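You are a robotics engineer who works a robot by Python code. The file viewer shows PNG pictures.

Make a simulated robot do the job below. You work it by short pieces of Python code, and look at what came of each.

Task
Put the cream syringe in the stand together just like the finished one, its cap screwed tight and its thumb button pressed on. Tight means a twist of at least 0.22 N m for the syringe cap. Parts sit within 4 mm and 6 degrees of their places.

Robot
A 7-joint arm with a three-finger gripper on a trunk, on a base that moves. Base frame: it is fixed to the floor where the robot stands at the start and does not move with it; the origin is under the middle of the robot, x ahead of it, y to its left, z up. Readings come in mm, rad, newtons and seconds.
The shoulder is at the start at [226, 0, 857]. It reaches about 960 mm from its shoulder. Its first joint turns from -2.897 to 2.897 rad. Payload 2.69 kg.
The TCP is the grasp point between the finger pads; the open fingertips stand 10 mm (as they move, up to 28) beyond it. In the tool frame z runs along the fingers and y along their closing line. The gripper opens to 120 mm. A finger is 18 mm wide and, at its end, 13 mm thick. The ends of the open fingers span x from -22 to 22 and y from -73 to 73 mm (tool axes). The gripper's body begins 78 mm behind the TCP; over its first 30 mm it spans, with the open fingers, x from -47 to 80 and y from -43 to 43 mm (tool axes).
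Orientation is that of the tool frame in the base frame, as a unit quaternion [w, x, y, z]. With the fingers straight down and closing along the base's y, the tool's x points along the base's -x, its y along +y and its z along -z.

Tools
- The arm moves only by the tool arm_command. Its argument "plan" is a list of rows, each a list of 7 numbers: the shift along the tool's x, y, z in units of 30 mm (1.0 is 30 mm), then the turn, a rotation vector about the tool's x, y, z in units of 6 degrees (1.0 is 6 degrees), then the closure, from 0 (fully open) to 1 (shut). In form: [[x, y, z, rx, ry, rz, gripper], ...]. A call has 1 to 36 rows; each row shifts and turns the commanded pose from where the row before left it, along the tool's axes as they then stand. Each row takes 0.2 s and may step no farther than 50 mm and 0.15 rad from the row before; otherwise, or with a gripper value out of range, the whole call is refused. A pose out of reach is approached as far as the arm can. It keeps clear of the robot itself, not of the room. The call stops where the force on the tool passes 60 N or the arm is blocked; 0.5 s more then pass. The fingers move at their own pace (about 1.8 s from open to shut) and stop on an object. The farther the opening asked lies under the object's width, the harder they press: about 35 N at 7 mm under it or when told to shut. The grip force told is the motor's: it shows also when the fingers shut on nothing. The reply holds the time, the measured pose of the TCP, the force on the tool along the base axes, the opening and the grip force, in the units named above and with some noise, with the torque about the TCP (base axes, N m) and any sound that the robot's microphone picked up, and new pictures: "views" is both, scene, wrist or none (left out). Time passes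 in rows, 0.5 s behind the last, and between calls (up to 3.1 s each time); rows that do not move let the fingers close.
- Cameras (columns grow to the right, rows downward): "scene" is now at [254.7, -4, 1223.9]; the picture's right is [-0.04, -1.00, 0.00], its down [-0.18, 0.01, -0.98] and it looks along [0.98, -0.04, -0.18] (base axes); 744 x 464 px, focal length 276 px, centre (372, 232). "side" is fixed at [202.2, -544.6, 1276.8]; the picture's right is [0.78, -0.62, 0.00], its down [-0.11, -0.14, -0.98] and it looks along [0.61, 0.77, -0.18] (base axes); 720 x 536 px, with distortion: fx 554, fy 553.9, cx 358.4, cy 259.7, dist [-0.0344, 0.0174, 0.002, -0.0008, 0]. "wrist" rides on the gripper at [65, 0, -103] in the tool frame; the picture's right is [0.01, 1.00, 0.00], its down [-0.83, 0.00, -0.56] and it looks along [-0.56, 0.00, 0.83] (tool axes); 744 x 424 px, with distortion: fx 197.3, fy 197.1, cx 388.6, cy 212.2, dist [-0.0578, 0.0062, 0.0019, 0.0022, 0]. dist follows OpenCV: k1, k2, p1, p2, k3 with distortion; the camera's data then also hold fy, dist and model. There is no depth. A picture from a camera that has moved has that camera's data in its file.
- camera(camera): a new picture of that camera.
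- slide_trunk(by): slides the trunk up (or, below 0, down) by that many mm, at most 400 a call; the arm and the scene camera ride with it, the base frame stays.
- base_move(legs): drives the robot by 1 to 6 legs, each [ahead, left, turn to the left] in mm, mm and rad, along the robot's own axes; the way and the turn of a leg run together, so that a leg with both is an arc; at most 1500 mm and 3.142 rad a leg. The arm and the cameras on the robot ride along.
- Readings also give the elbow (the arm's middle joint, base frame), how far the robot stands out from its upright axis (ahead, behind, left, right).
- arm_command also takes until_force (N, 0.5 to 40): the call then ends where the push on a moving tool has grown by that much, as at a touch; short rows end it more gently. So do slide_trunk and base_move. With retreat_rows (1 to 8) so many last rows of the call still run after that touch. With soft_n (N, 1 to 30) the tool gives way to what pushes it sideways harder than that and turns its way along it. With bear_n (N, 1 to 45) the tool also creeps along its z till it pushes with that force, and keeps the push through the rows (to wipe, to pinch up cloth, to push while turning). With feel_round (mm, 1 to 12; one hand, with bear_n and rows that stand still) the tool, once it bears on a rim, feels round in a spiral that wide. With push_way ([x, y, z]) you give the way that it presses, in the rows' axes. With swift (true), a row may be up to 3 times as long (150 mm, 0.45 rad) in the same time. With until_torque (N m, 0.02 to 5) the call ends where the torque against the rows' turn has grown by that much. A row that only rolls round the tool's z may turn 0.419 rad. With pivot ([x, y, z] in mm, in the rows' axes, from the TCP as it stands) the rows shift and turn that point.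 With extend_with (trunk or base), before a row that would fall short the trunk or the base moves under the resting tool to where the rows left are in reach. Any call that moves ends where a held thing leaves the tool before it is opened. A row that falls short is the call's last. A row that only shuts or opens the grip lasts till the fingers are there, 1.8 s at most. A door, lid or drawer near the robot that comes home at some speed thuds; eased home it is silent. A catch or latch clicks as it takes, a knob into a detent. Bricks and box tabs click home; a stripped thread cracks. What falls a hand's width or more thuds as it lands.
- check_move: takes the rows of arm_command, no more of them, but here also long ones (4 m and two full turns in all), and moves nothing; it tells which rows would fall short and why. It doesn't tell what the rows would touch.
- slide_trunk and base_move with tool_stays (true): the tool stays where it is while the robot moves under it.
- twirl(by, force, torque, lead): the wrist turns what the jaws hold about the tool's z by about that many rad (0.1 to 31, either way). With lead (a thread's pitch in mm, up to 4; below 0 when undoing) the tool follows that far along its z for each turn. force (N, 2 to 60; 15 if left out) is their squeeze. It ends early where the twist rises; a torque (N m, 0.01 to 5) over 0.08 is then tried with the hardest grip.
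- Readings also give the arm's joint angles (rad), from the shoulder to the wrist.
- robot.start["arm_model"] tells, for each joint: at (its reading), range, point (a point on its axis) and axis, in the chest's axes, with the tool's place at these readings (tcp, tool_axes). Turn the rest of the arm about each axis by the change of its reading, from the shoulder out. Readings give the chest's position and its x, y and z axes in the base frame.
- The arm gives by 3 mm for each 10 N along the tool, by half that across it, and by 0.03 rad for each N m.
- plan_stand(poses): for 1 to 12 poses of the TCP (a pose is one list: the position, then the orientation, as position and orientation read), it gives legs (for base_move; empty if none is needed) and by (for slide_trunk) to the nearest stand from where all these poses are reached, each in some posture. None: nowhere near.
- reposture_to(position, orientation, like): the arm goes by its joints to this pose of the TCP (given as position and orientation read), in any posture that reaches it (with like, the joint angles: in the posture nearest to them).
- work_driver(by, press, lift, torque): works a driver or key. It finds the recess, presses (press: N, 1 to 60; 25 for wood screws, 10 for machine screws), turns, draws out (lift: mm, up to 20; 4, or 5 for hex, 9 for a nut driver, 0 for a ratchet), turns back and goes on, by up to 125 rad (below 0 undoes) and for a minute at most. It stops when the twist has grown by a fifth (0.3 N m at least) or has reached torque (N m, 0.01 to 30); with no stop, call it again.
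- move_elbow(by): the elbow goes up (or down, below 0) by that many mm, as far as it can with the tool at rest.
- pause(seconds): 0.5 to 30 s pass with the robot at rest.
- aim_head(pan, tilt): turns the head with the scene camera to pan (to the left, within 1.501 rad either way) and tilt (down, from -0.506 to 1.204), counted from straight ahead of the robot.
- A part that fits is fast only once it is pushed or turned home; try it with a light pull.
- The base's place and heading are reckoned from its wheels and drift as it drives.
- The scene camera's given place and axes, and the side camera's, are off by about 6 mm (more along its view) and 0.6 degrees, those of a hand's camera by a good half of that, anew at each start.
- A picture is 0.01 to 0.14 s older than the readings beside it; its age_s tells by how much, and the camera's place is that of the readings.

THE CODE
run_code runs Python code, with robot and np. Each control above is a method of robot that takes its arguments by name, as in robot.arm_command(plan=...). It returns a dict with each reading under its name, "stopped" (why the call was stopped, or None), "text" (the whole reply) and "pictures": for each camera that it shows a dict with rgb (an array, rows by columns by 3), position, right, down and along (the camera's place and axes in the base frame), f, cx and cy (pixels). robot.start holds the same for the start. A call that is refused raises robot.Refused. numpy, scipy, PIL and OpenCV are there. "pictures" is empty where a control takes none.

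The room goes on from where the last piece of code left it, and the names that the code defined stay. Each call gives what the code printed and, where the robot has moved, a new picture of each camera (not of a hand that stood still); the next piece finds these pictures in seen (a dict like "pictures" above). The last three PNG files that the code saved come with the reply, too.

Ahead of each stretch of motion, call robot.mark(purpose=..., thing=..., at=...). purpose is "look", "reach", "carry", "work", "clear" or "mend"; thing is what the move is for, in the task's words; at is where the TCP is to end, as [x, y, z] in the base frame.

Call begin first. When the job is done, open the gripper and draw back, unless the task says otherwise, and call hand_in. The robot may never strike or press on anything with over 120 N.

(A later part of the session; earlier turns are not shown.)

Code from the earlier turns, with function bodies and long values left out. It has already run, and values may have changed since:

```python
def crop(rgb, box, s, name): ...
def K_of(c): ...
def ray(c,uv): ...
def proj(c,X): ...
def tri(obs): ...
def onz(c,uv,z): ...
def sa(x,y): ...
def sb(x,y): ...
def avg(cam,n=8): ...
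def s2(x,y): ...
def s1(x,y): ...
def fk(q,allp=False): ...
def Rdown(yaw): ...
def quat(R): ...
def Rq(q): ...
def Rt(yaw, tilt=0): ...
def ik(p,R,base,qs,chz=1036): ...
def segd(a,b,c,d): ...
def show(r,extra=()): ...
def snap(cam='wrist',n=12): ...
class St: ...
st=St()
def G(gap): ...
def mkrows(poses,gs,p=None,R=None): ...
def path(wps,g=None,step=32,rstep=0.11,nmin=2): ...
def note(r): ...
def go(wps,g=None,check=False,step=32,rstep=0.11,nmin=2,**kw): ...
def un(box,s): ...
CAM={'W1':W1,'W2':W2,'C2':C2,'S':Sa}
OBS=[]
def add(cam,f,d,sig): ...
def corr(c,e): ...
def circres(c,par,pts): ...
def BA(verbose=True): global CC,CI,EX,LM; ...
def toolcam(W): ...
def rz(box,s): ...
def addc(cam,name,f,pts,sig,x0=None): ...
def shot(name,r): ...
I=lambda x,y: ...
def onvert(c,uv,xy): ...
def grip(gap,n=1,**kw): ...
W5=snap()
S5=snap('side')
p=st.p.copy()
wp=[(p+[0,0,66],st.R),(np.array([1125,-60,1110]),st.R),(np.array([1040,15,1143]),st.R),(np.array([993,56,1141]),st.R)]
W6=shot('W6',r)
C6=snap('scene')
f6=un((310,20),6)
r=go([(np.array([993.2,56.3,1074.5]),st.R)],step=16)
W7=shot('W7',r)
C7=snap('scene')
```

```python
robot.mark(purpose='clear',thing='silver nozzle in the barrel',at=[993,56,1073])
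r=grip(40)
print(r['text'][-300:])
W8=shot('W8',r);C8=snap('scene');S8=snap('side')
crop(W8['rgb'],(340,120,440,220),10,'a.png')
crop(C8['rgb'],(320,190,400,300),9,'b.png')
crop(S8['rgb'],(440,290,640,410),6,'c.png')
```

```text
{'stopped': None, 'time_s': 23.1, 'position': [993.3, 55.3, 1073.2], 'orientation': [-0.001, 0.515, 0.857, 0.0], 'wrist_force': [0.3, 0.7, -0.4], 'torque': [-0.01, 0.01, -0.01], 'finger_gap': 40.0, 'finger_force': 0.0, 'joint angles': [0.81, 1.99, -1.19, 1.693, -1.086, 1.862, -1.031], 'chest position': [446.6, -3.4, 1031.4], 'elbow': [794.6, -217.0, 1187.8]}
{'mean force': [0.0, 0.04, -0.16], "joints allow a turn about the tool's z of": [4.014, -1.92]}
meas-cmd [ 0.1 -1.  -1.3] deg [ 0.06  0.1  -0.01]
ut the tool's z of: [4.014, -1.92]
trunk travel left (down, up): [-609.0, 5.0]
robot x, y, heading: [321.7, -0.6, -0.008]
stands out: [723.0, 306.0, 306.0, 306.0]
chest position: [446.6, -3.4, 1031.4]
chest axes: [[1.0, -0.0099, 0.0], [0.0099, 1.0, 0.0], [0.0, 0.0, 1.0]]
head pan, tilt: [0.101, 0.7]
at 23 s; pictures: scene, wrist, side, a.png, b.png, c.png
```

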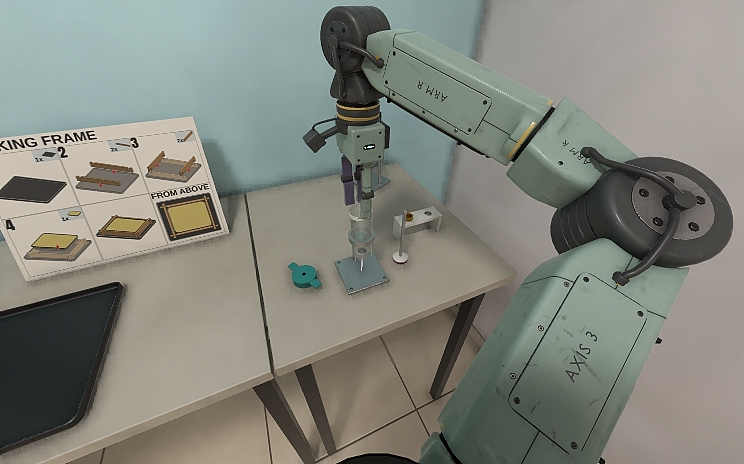

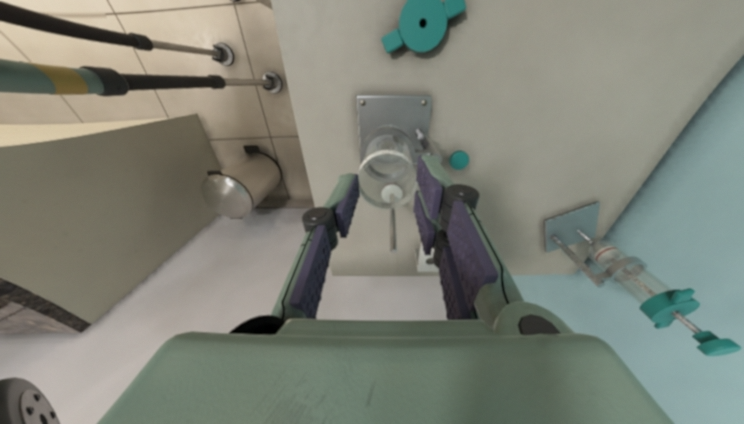

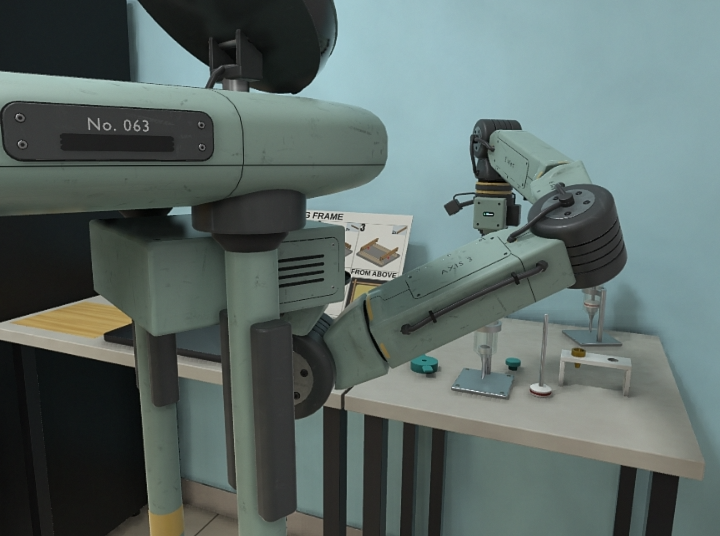

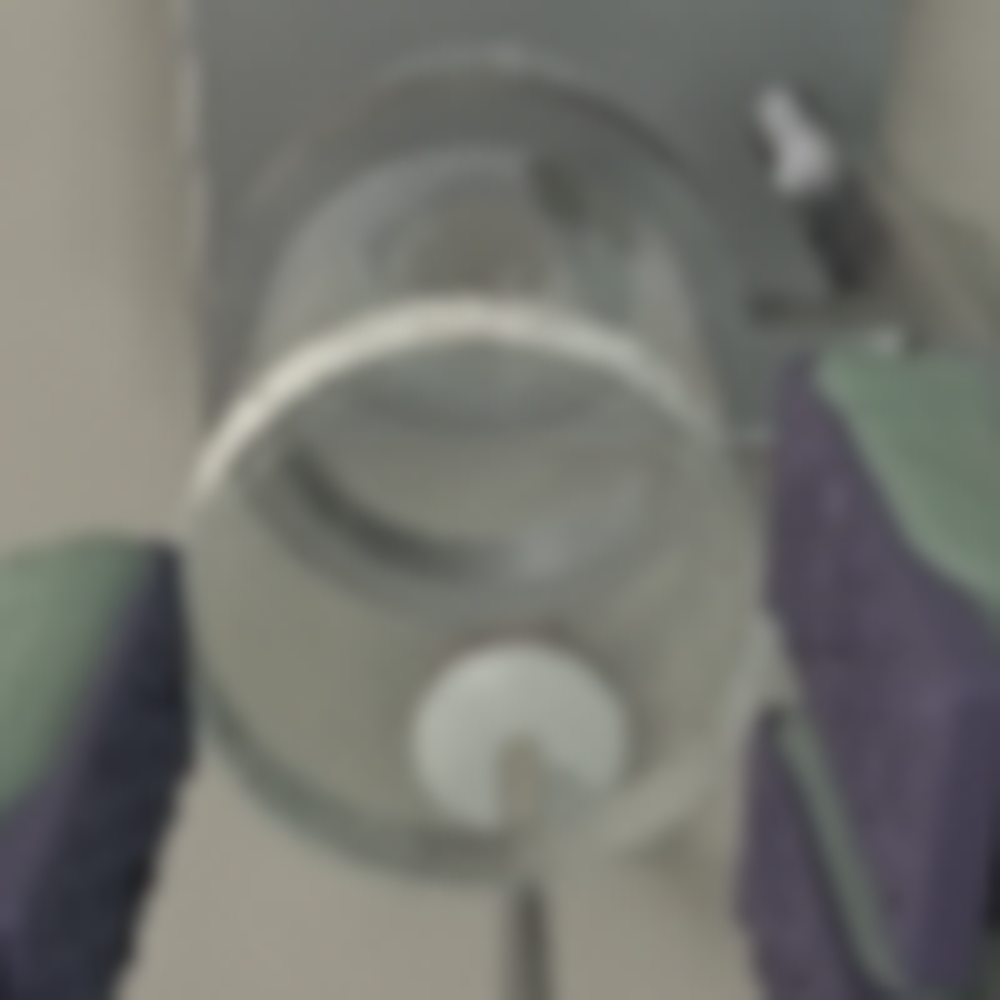

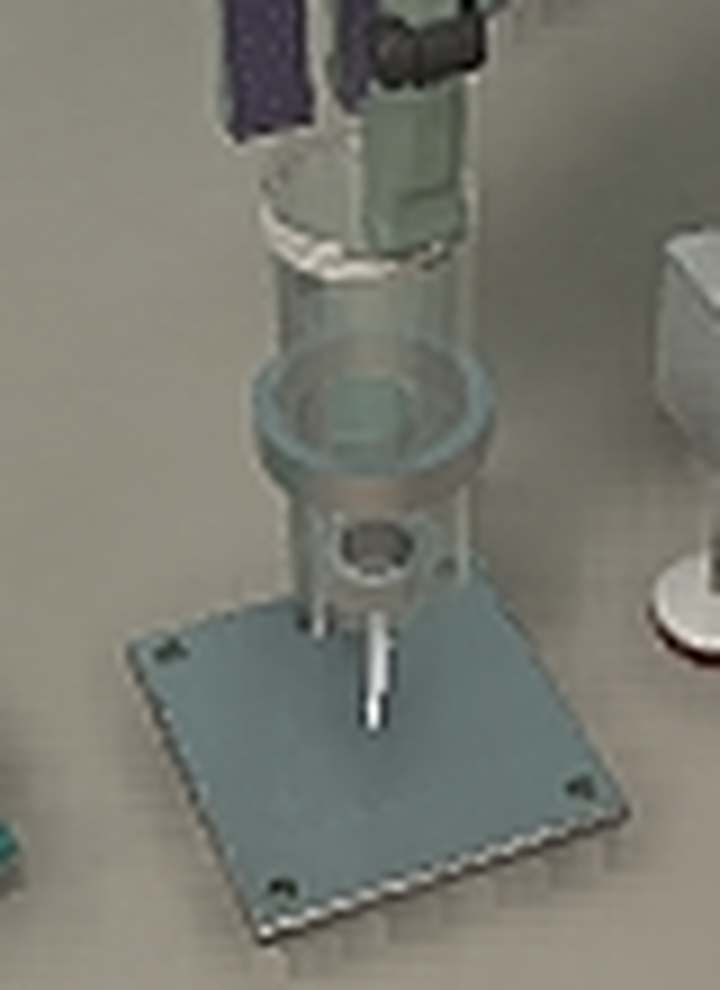

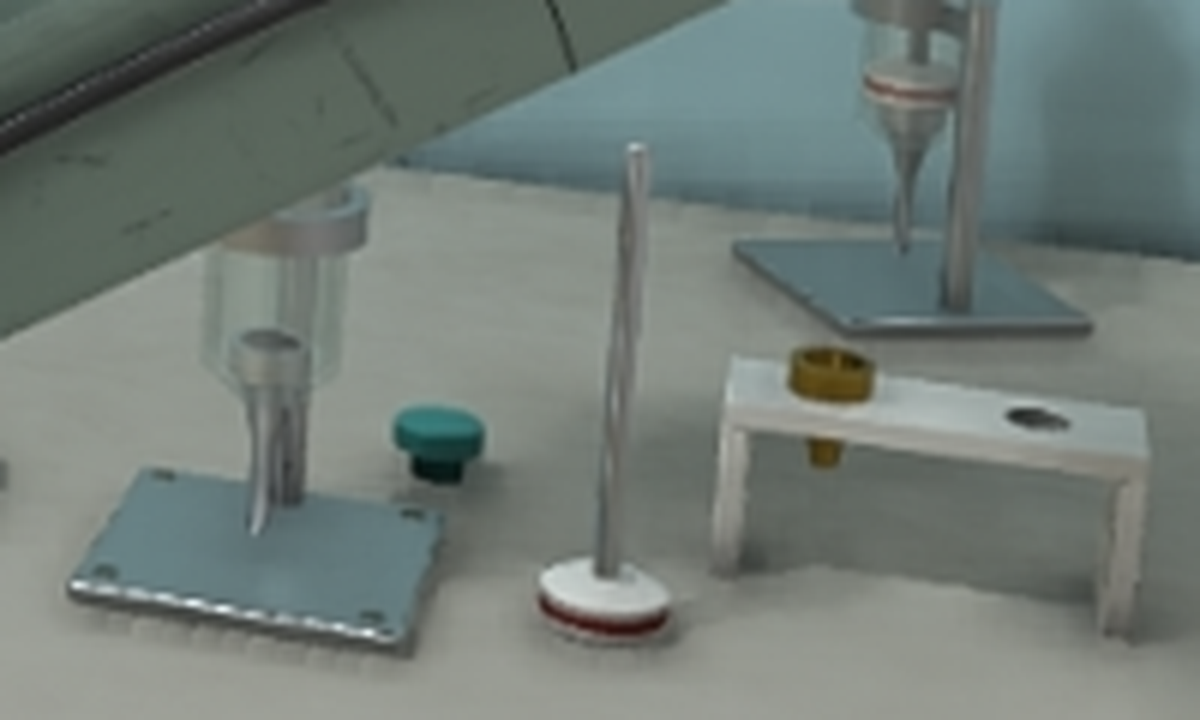

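```python
add('W7',f6,{'cap':(677,19),'s1':(316,498),'s4':(682,495),'p1':(279,453),'p4':(728,452),'button':(894,842),'wA':(427,116),'wB':(468,202)},0.4)
f8=un((340,120),10)
addc('W7','mouth',f8,[(470,332),(290,395),(650,385),(198,560),(220,720),(320,822),(470,858),(680,780),(748,640)],0.7)
add('W7',I,{'rod':(393,247.5)},0.7)
del CAM['W8']
BA()
fs=un((440,290),6)
fb,_=tri([(CC['S'],s1(385,85)),(CC['C2'],un((340,100),12)(348,138))]);print('finished button top',fb,_)
for n,uv in {'tip':(321,820),'pistontop':(343,570),'pistonbot':(338,607),'captop':(373,242),'capbot':(368,293),'btnbot':(381,143),'btndiscbot':(384,106),'ring':(350,468)}.items(): print('fin',n,onvert(CC['S'],s1(*uv),fb[:2]))
for n,uv in {'tip':(256,537),'top':(271,343)}.items(): print('noz',n,onvert(CC['S'],fs(*uv),CI['mouth'][:2]))
for n,uv in {'top':(638,147),'pt':(605,578),'pb':(603,622),'L':(539,578),'R':(670,592),'rl':(612,350),'rr':(637,352)}.items(): print('pl',n,onvert(CC['S'],fs(*uv),LM['rod'][:2]))
```

```text
W1 rms 0.38 []
W2 rms 0.37 []
  circ W2 mouth 0.51
C2 rms 0.4 [('p2', array([ 0.4, -1. ])), ('FL', array([ 0.7, -1.1]))]
  circ C2 mouth 0.15
  circ C2 ring 0.2
S rms 0.27 []
  circ S mouth 0.36
  circ S ring 0.3
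W3 rms 0.5 [('piston', array([-0.2, -2. ]))]
W4 rms 0.12 []
W6 rms 0.16 []
  circ W6 mouth 0.64
W7 rms 0.29 [('rod', array([0.2, 1. ]))]
  circ W7 mouth 0.47
w [ 1.11  0.47  0.34 -0.31  0.17 -0.14] [2.05 1.93 2.7  0.15 0.15 0.19]
c [ 2.32 -1.64  2.88  0.06  0.61 -0.17] [2.59 3.1  2.72 0.25 0.23 0.2 ]
s [ 8.83  5.33 -2.06  0.02 -0.01 -0.87] [4.7  6.08 3.8  0.32 0.28 0.22]
FA3 [1173.6  -67.3  962.2] [2.  1.9 3.2]
FB3 [1193.4 -105.3  963. ] [2.  2.  3.2]
FL [765.5 185.5 856.2] [2.4 2.  3.7]
FR [1030.7 -308.5  861.3] [2.  2.1 3.3]
button [1108.8   74.8  880.5] [2.1 1.8 3.3]
cap [968.8 185.  878.5] [1.9 1.7 3.2]
gold [1139.6  -45.6  930.3] [1.9 1.8 3.2]
p1 [932.2  78.7 867.4] [1.8 1.5 3.1]
p2 [982.2  -7.3 867.4] [3.  2.  3.3]
p4 [1022.2  127.6  868.2] [1.9 1.7 3.3]
piston [1048.4  -30.5  874.7] [1.9 1.7 3.2]
r1 [1106.1  -30.1  919.8] [1.8 1.8 3.2]
r2 [1162.7 -134.7  920.9] [1.9 2.  3.2]
r3 [1201.9 -114.2  920.6] [2.  2.  3.3]
r4 [1144.8   -8.9  919.3] [1.9 1.8 3.2]
rod [1047.7  -29.1 1009.6] [1.9 1.8 3. ]
s1 [943.4  75.1 870.2] [1.8 1.6 3.1]
s2 [982.3   5.3 869.7] [2.3 1.8 3.2]
s3 [1055.3   44.5  871.2] [2.  1.8 3.2]
s4 [1017.4  115.4  871.3] [1.9 1.7 3.2]
silver [1167.9  -98.4  930.7] [1.9 1.9 3.2]
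wA [934.  149.1 875.6] [1.8 1.6 3.2]
wB [948.  140.4 876. ] [1.8 1.6 3.2]
wC [1004.2  220.7  876.8] [2.1 1.9 3.4]
wD [990.5 229.6 876.6] [2.8 2.4 3.6]
mouth [ 993.3   57.2 1043.4   21.1] [1.8 1.7 2.9 0.2]
ring [995.1  57.2 982.9  26.9] [2.1 1.7 3.  0.3]
finished button top [1416.725   81.723 1098.2  ] [0.1, 0.1]
fin tip [1417.219   80.779  878.91 ]
fin pistontop [1417.026   81.149  954.934]
fin pistonbot [1416.832   81.519  943.723]
fin captop [1416.986   81.225 1052.391]
fin capbot [1416.946   81.302 1037.397]
fin btnbot [1416.86    81.466 1081.289]
fin btndiscbot [1416.816   81.55  1092.033]
fin ring [1416.714   81.745  985.449]
noz tip [993.209  57.312 874.454]
noz top [993.803  56.545 937.234]
pl top [1047.95   -29.466 1010.089]
pl pt [1048.201  -29.869  876.72 ]
pl pb [1048.442  -30.258  862.782]
pl L [1037.967  -14.05   873.943]
pl R [1057.739  -45.916  875.332]
pl rl [1046.49   -27.132  947.724]
pl rr [1050.201  -33.122  948.029]
at 23 s; pictures: none, as the robot has not moved
```

```python
def handpts(gap):
    def box(x0,x1,y0,y1,z0,z1,n=5): return np.array(np.meshgrid(np.linspace(x0,x1,n),np.linspace(y0,y1,n),np.linspace(z0,z1,2*n))).reshape(3,-1).T
    h=gap/2
    return np.vstack([box(-22,22,h,h+14,-10,26),box(-9,9,-h-14,-h,-10,26),box(-25,25,h,max(h+22,43),-78,-10),box(-12,12,-max(h+22,43),-h,-78,-10),box(-47,47,-50,50,-150,-78),box(55,105,-20,20,-150,-92)])
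def cyl(P,xy,r,zt):
    a=np.linalg.norm(P[:,:2]-xy,axis=1)-r;b=P[:,2]-zt
    return np.where((a>0)&(b>0),np.hypot(a,b),np.maximum(a,b)).min()
OB={'barrel':((993.3,57.2),27,1044),'rod':((1048,-29.6),4,1010),'rack':((1125,-20),30,931)}
def clear(wp,gap,**kw):
    poses,_=path(wp,**kw);H=handpts(gap)
    for k,o in OB.items(): print(k,[int(cyl(H@R.T+p,*o)) for p,R in poses])
Rp=Rt(20,45)
rodpt=np.array([1048,-29.6,994.]);gp=rodpt-12*Rp[:,2]
wp=[(np.array([996,48,1098.]),Rt(-55,3)),(np.array([1003,-15,1092.]),Rt(-10,25)),(gp-42*Rp[:,2],Rp)]
clear(wp,40)
go(wp+[(gp,Rp)],check=True)
up=gp+[0,0,195];d=np.array([993.3-1048,57.2+29.6,0])
go(wp+[(gp,Rp),(up,Rp),(up+d,Rp),(gp+d+[0,0,75],Rp)],check=True,step=45,rstep=0.14)
```

```text
barrel [14, 25, 26, 26, 25, 24, 23, 21, 19, 18, 18, 19, 21, 25, 29, 30, 31, 31, 32]
rod [88, 93, 92, 90, 87, 83, 78, 74, 71, 69, 67, 64, 58, 50, 42, 35, 29, 25, 22]
rack [153, 162, 163, 163, 162, 162, 161, 160, 160, 159, 158, 156, 151, 143, 134, 125, 117, 110, 104]
21 every row is in reach
28 every row is in reach
at 23 s; pictures: scene, wrist, side
```

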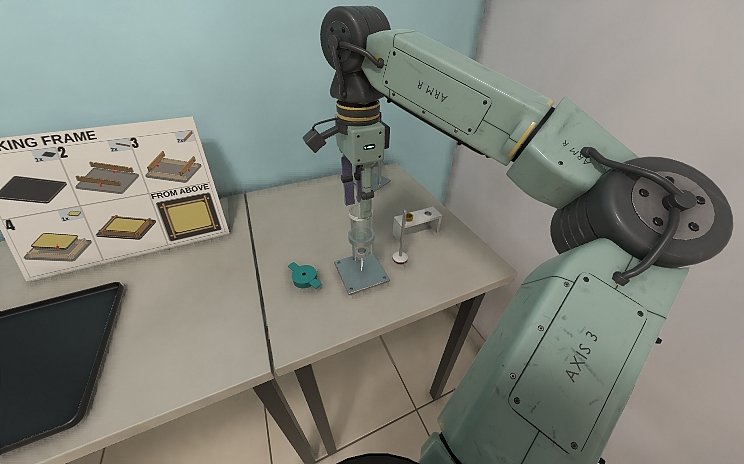

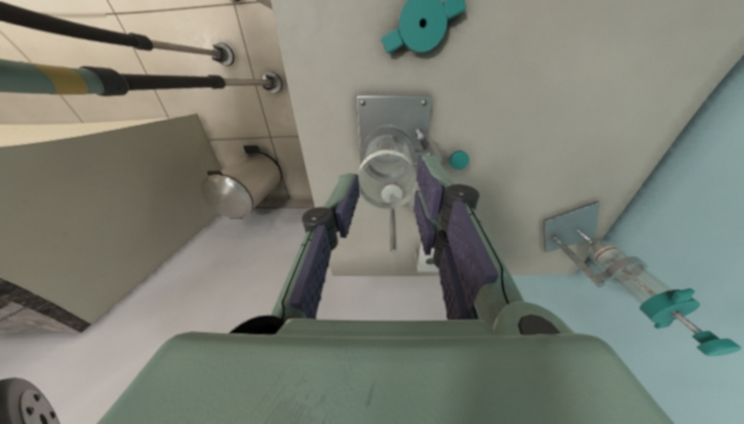

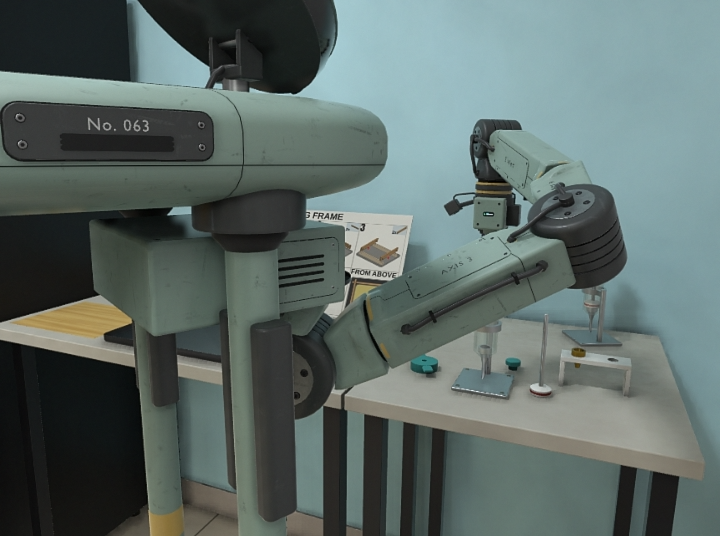

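```python
robot.mark(purpose='reach',thing='plunger rod',at=[float(x) for x in gp.round()])
r=go(wp,g=G(32))
W9=shot('W9',r);C9=snap('scene');S9=snap('side')
crop(W9['rgb'],(300,0,680,260),4,'a.png')
crop(C9['rgb'],(320,150,460,300),8,'b.png')
print({k:proj(corr(W9,EX['w']),LM[k]).round(1).tolist() for k in LM})
```

```text
{'stopped': None, 'time_s': 27.6, 'position': [1011.0, -42.0, 1030.5], 'orientation': [0.378, -0.159, 0.91, 0.065], 'wrist_force': [0.6, 0.4, 0.3], 'torque': [-0.02, -0.01, -0.01], 'finger_gap': 32.1, 'finger_force': 0.2, 'joint angles': [1.3, 1.454, -0.979, 2.29, -1.716, 1.443, -2.555], 'chest position': [446.6, -3.4, 1031.4], 'elbow': [666.9, -345.8, 1008.3]}
{"joints allow a turn about the tool's z of": [5.585, -0.349]}
meas-cmd [-1.1  0.7 -1.7] deg [-0.07 -0.13 -0.22]
{'FA3': [[332.0, 179.1]], 'FB3': [[303.9, 181.0]], 'FL': [[16364938168.8, -11113392003.6]], 'FR': [[-608.2, -516.4]], 'button': [[442.2, 123.1]], 'cap': [[608.9, 72.6]], 'gold': [[352.7, 149.6]], 'p1': [[595.1, -34.2]], 'p2': [[447.2, -11.5]], 'p4': [[523.0, 82.9]], 'piston': [[387.7, 59.4]], 'r1': [[371.1, 130.9]], 'r2': [[282.2, 140.4]], 'r3': [[300.8, 155.6]], 'r4': [[378.4, 148.7]], 'rod': [[387.8, 189.0]], 's1': [[573.7, -15.0]], 's2': [[461.2, -2.2]], 's3': [[446.8, 83.6]], 's4': [[520.0, 78.5]], 'silver': [[310.7, 153.2]], 'wA': [[641.1, 22.1]], 'wB': [[613.1, 34.0]], 'wC': [[586.8, 102.6]], 'wD': [[604.0, 97.5]]}
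at 28 s; pictures: scene, wrist, side, a.png, b.png
```

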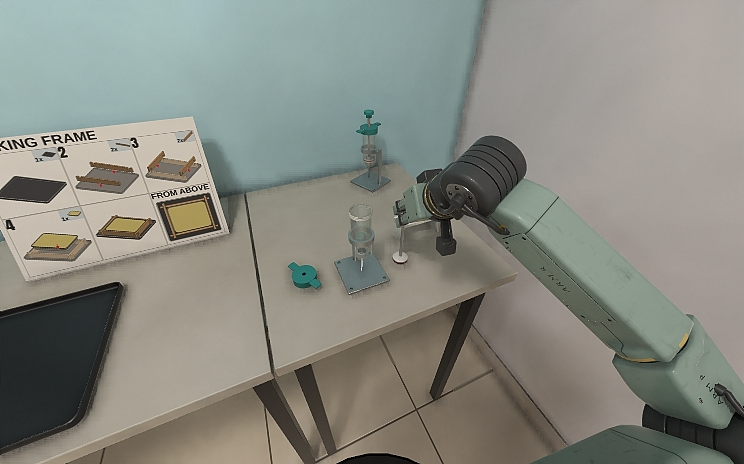

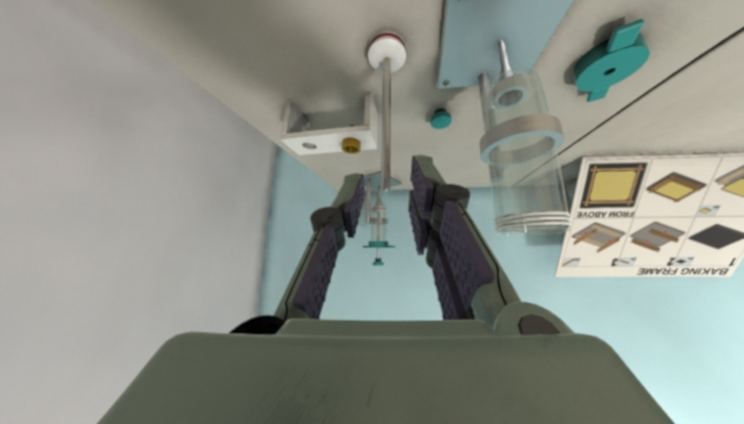

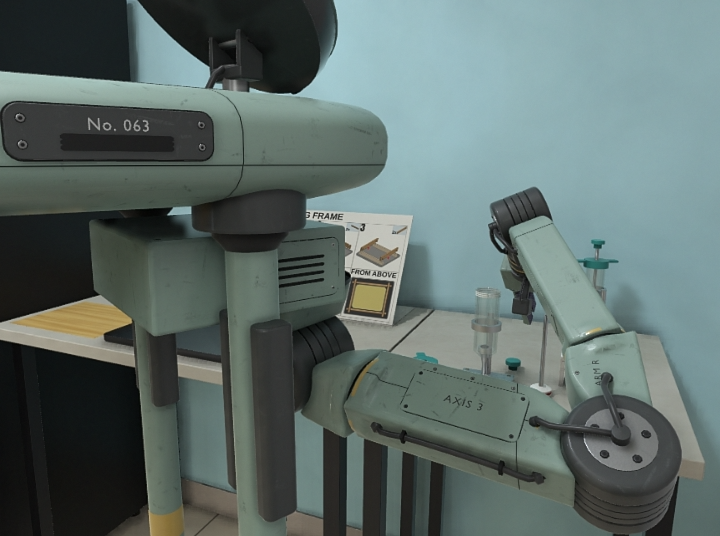

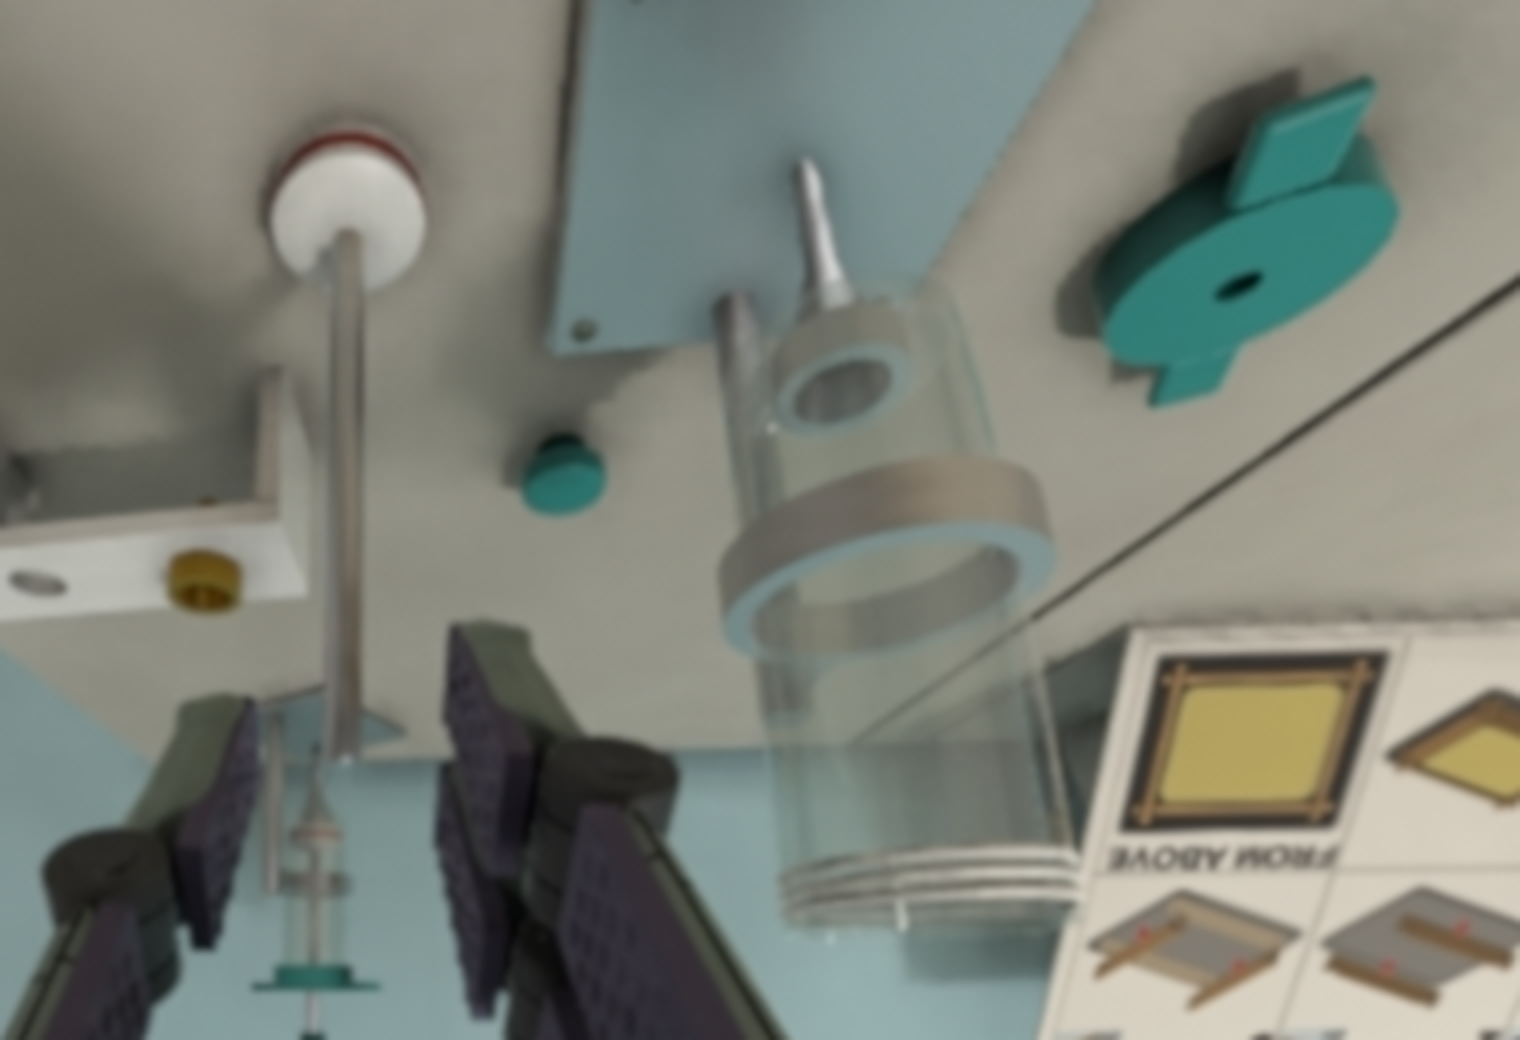

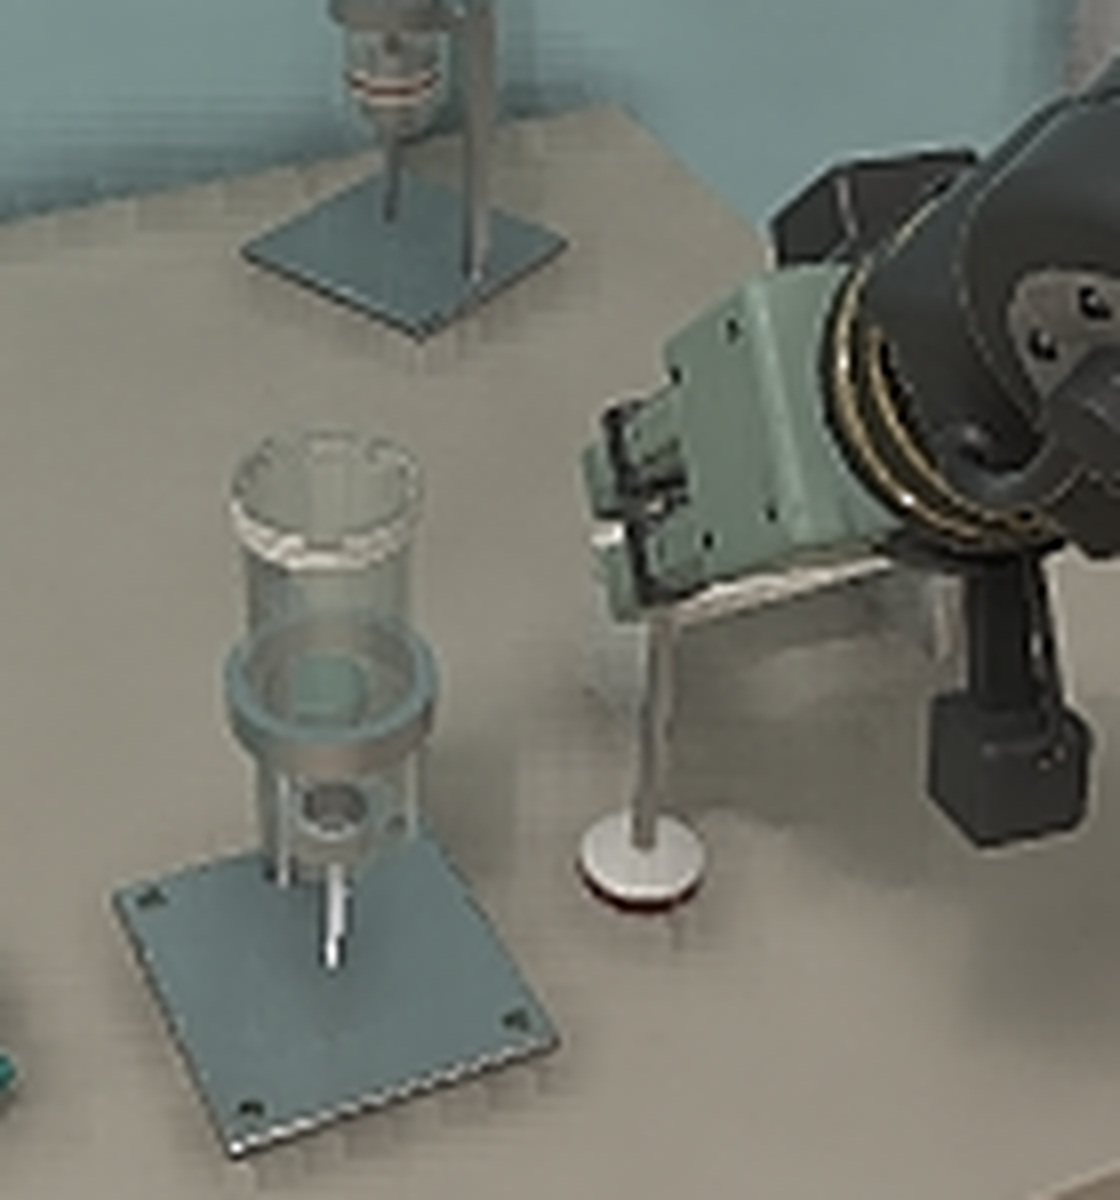

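```python
f9=un((300,0),4)
OBS[:]=[o for o in OBS if not(o[1]=='piston' and o[0]=='W3')]
add('W9',f9,{'cap':(1239,286),'button':(562,488),'gold':(205,596),'s3':(584,331),'rod':(345,758),'r4':(306,594),'r1':(277,520),'wC':(1152,406),'wD':(1217,388)},0.4)
addc('W9','ring',f9,[(1056,558),(722,625),(960,526),(850,550),(770,585),(1030,535),(800,664),(1020,597),(900,648)],0.4)
addc('W9','pis',f9,[(270,220),(426,220),(348,147),(293,168),(404,168),(400,274),(295,272)],0.4,[1048,-30,875,18.5])
addc('W7','pis',f8,[(413,740),(627,740),(520,640),(445,670),(595,670),(445,808)],0.4)
fc9=un((320,150),8)
addc('C2','pis',fc9,[(580,858),(706,858),(643,901),(598,888),(688,888),(600,826),(688,828)],0.4)
addc('S','pis',fs,[(539,580),(670,592),(603,613),(580,559),(560,602),(645,611)],0.4)
add('W9',f9,{'noztop':(843,391)},0.4);add('C2',fc9,{'noztop':(334,806)},0.4);add('S',fs,{'noztop':(271,343)},0.4)
BA()
tcp=np.array(W9['r']['position']);R=Rq(W9['r']['orientation'])
print(R.T@(LM['rod']-[0,0,16]-tcp))
```

```text
W1 rms 0.24 []
W2 rms 0.32 []
  circ W2 mouth 0.52
C2 rms 0.39 [('FR', array([-0.9, -1.1])), ('FL', array([ 0.3, -1. ]))]
  circ C2 mouth 0.19
  circ C2 ring 0.18
  circ C2 pis 0.26
S rms 0.27 []
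  circ S mouth 0.42
  circ S ring 0.56
  circ S pis 0.27
W3 rms 0.17 []
W4 rms 0.14 []
W6 rms 0.19 []
  circ W6 mouth 0.69
W7 rms 0.36 [('rod', array([0.3, 1.3]))]
  circ W7 mouth 0.5
  circ W7 pis 0.26
W9 rms 0.18 []
  circ W9 ring 0.93
  circ W9 pis 0.12
w [ 0.89 -0.1   2.34 -0.49  0.13 -0.03] [1.19 1.76 1.33 0.12 0.12 0.12]
c [ 0.45 -3.64  5.57 -0.11  0.88 -0.12] [2.3  2.51 2.37 0.21 0.21 0.17]
s [ 2.26 -3.18  3.11 -0.42  0.47 -0.63] [3.92 4.7  3.4  0.24 0.23 0.18]
FA3 [1173.7  -68.6  961.3] [1.1 1.3 2.2]
FB3 [1193.4 -106.5  961.9] [1.1 1.4 2.1]
FL [766.6 185.2 857.7] [1.8 1.8 3. ]
FR [1031.2 -308.3  861.2] [1.4 1.6 2.3]
button [1109.7   72.9  879.3] [1.1 1.3 2.3]
cap [969.6 183.4 878.6] [0.8 1.3 2.3]
gold [1140.   -47.   929.3] [0.9 1.2 2.1]
noztop [993.7  55.8 937.5] [1.  1.4 2.2]
p1 [932.9  77.8 868.1] [0.9 1.2 2.3]
p2 [981.7  -8.  868.2] [2.4 1.6 2.5]
p4 [1022.6  126.1  868.2] [0.9 1.3 2.4]
piston [1047.2  -30.7  876. ] [1.2 1.3 2.3]
r1 [1106.7  -31.5  918.7] [0.9 1.2 2.1]
r2 [1162.9 -135.8  920.1] [1.  1.3 2.1]
r3 [1202.  -115.6  919.5] [1.2 1.4 2.2]
r4 [1145.2  -10.6  918.8] [1.  1.3 2.1]
rod [1047.7  -30.  1009.2] [0.9 1.3 2. ]
s1 [944.   74.2 870.8] [0.9 1.2 2.3]
s2 [982.    4.6 870.4] [1.6 1.4 2.4]
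s3 [1055.8   43.3  871.1] [1.  1.3 2.3]
s4 [1017.8  114.1  871.2] [0.9 1.3 2.4]
silver [1168.1  -99.6  929.8] [1.  1.3 2.1]
wA [934.8 147.7 876.1] [0.9 1.3 2.4]
wB [948.7 139.  876.5] [0.9 1.3 2.4]
wC [1004.4  218.7  877. ] [0.9 1.5 2.4]
wD [991.7 227.9 876.5] [1.  1.8 2.5]
mouth [ 993.2   56.8 1043.5   20.9] [0.9 1.2 2.1 0.2]
pis [1047.3  -31.   873.9   18.9] [0.9 1.2 2.2 0.1]
ring [994.2  56.2 984.5  26.6] [0.9 1.3 2.1 0.2]
[-0.803 -1.08  53.697]
at 28 s; pictures: none, as the robot has not moved
```

```python
r=go([(st.p+st.R@np.array([-0.8,-1.0,41.7]),st.R)],g=G(20),step=14)
W10=shot('W10',r);S10=snap('side')
crop(W10['rgb'],(310,0,470,270),5,'a.png')
crop(S10['rgb'],(460,270,600,410),8,'b.png')
tcp=st.mp;R=st.mR
print(R.T@(LM['rod']-[0,0,16]-tcp))
```

```text
{'stopped': None, 'time_s': 28.9, 'position': [1040.8, -33.8, 1002.7], 'orientation': [0.378, -0.159, 0.91, 0.065], 'wrist_force': [-0.5, 0.2, 0.9], 'torque': [-0.01, -0.02, -0.02], 'finger_gap': 19.9, 'finger_force': 0.1, 'joint angles': [1.257, 1.426, -1.072, 2.253, -1.813, 1.396, -2.56], 'chest position': [446.5, -3.4, 1031.4], 'elbow': [684.4, -338.8, 996.8]}
{"joints allow a turn about the tool's z of": [5.76, -0.349]}
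meas-cmd [ 0.1 -0.5 -0.6] deg [-0.07 -0.13 -0.22]
[ 1.258  1.233 12.242]
at 29 s; pictures: scene, wrist, side, a.png, b.png
```

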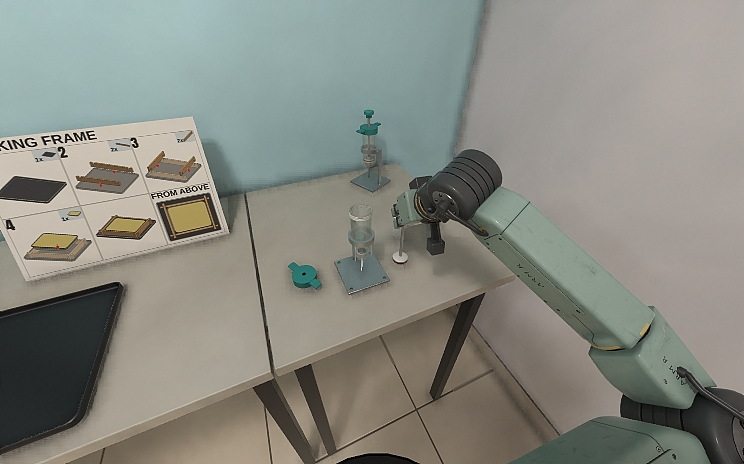

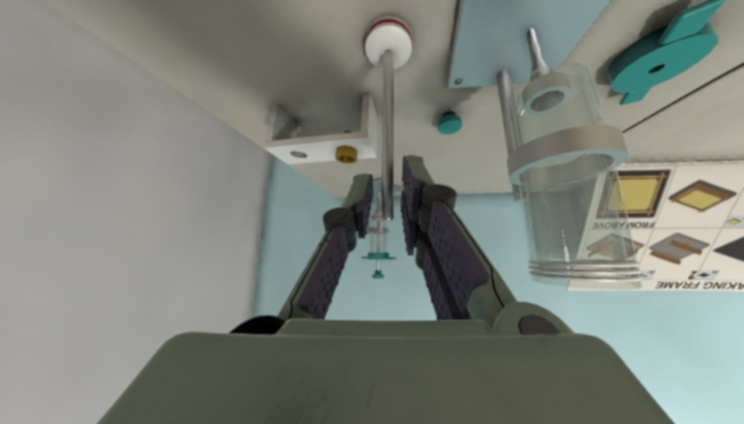

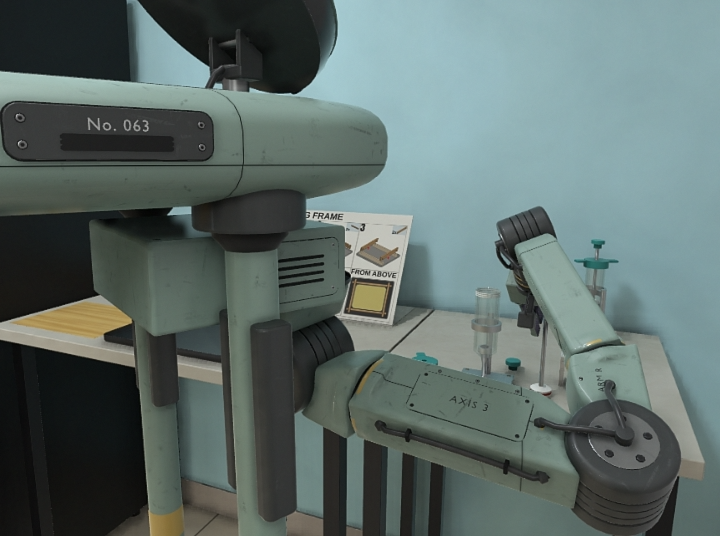

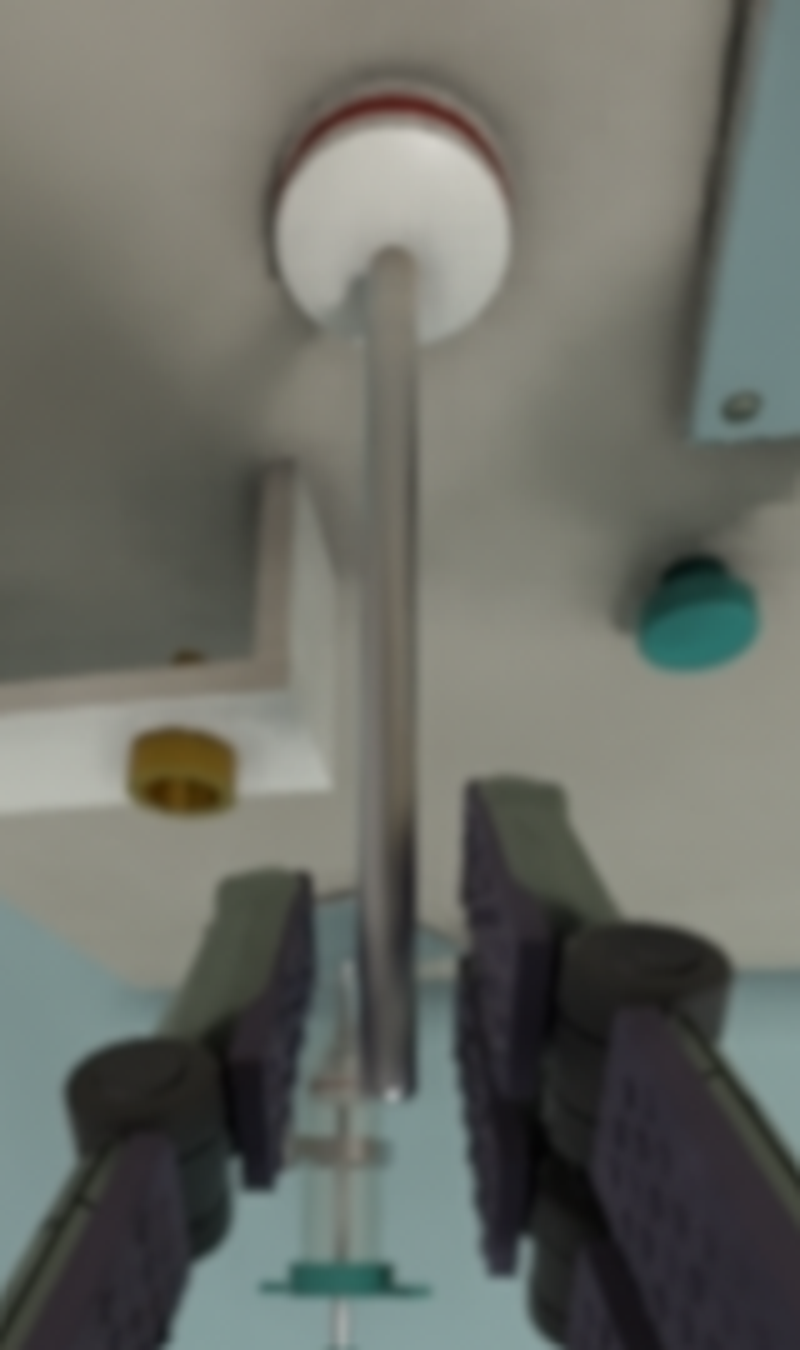

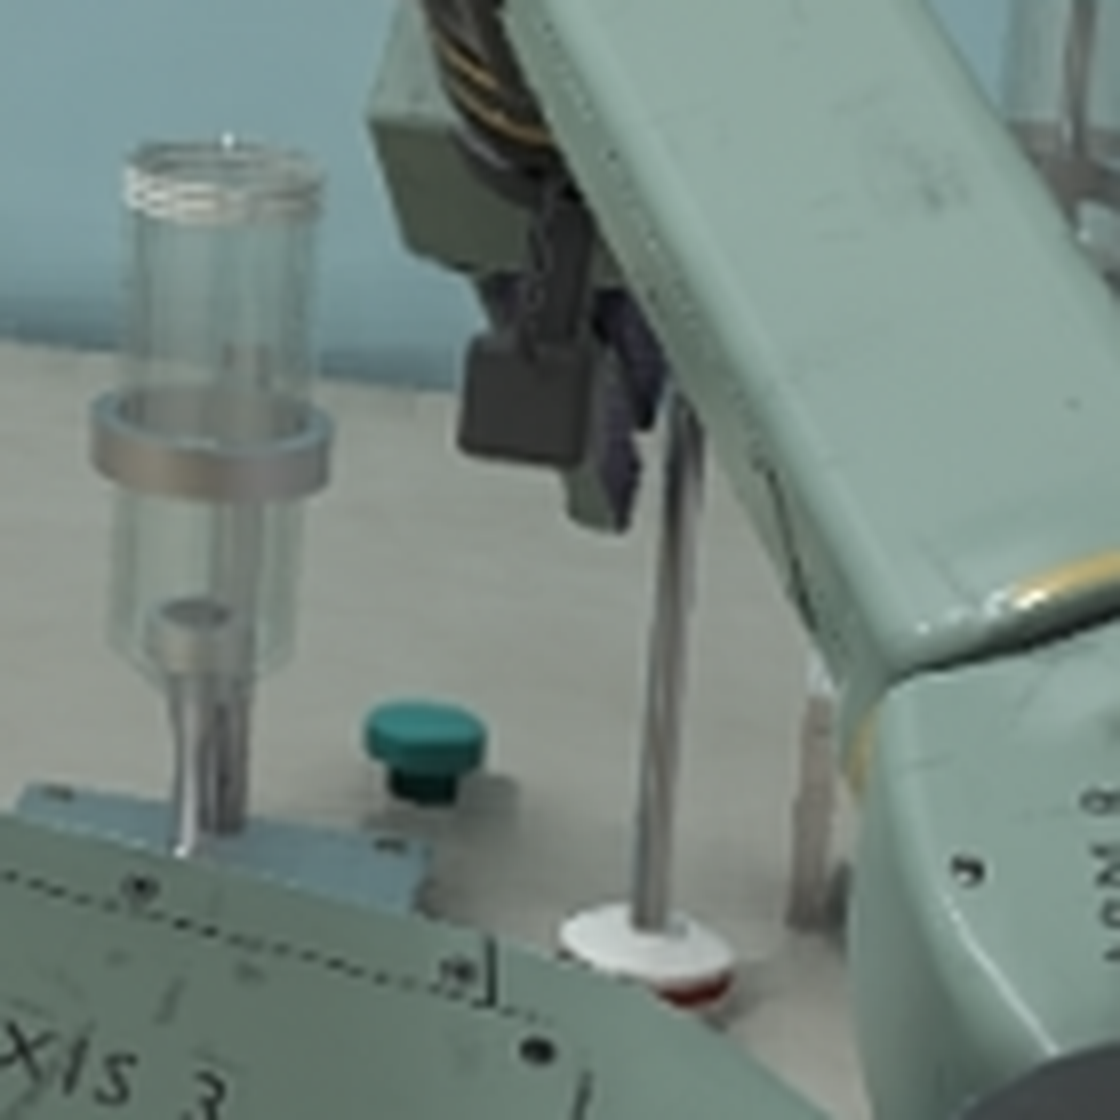

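```python
f10=un((310,0),5)
add('W10',f10,{'button':(696,637),'gold':(183,793),'s3':(742,407),'rod':(387,1098),'r4':(331,788),'r1':(288,687)},0.4)
addc('W10','pis',f10,[(277,232),(511,232),(393,120),(310,153),(477,153),(477,315),(310,315)],0.4)
r=grip(0)
W11=snap();S11=snap('side')
W11['r']={k:r[k] for k in r if k!='pictures'}
crop(W11['rgb'],(310,0,470,270),5,'a.png')
crop(S11['rgb'],(460,270,600,410),8,'b.png')
```

```text
{'stopped': None, 'time_s': 29.8, 'position': [1040.9, -33.8, 1002.6], 'orientation': [0.378, -0.159, 0.91, 0.065], 'wrist_force': [-0.4, -0.2, 1.1], 'torque': [0.01, 0.03, -0.02], 'finger_gap': 7.6, 'finger_force': 34.7, 'joint angles': [1.257, 1.426, -1.072, 2.253, -1.813, 1.395, -2.56], 'chest position': [446.6, -3.4, 1031.4], 'elbow': [684.4, -338.8, 996.8]}
{'mean force': [-0.06, 0.07, 0.11], "joints allow a turn about the tool's z of": [5.76, -0.349]}
meas-cmd [ 0.2 -0.5 -0.7] deg [-0.07 -0.13 -0.22]
at 30 s; pictures: scene, wrist, side, a.png, b.png
```

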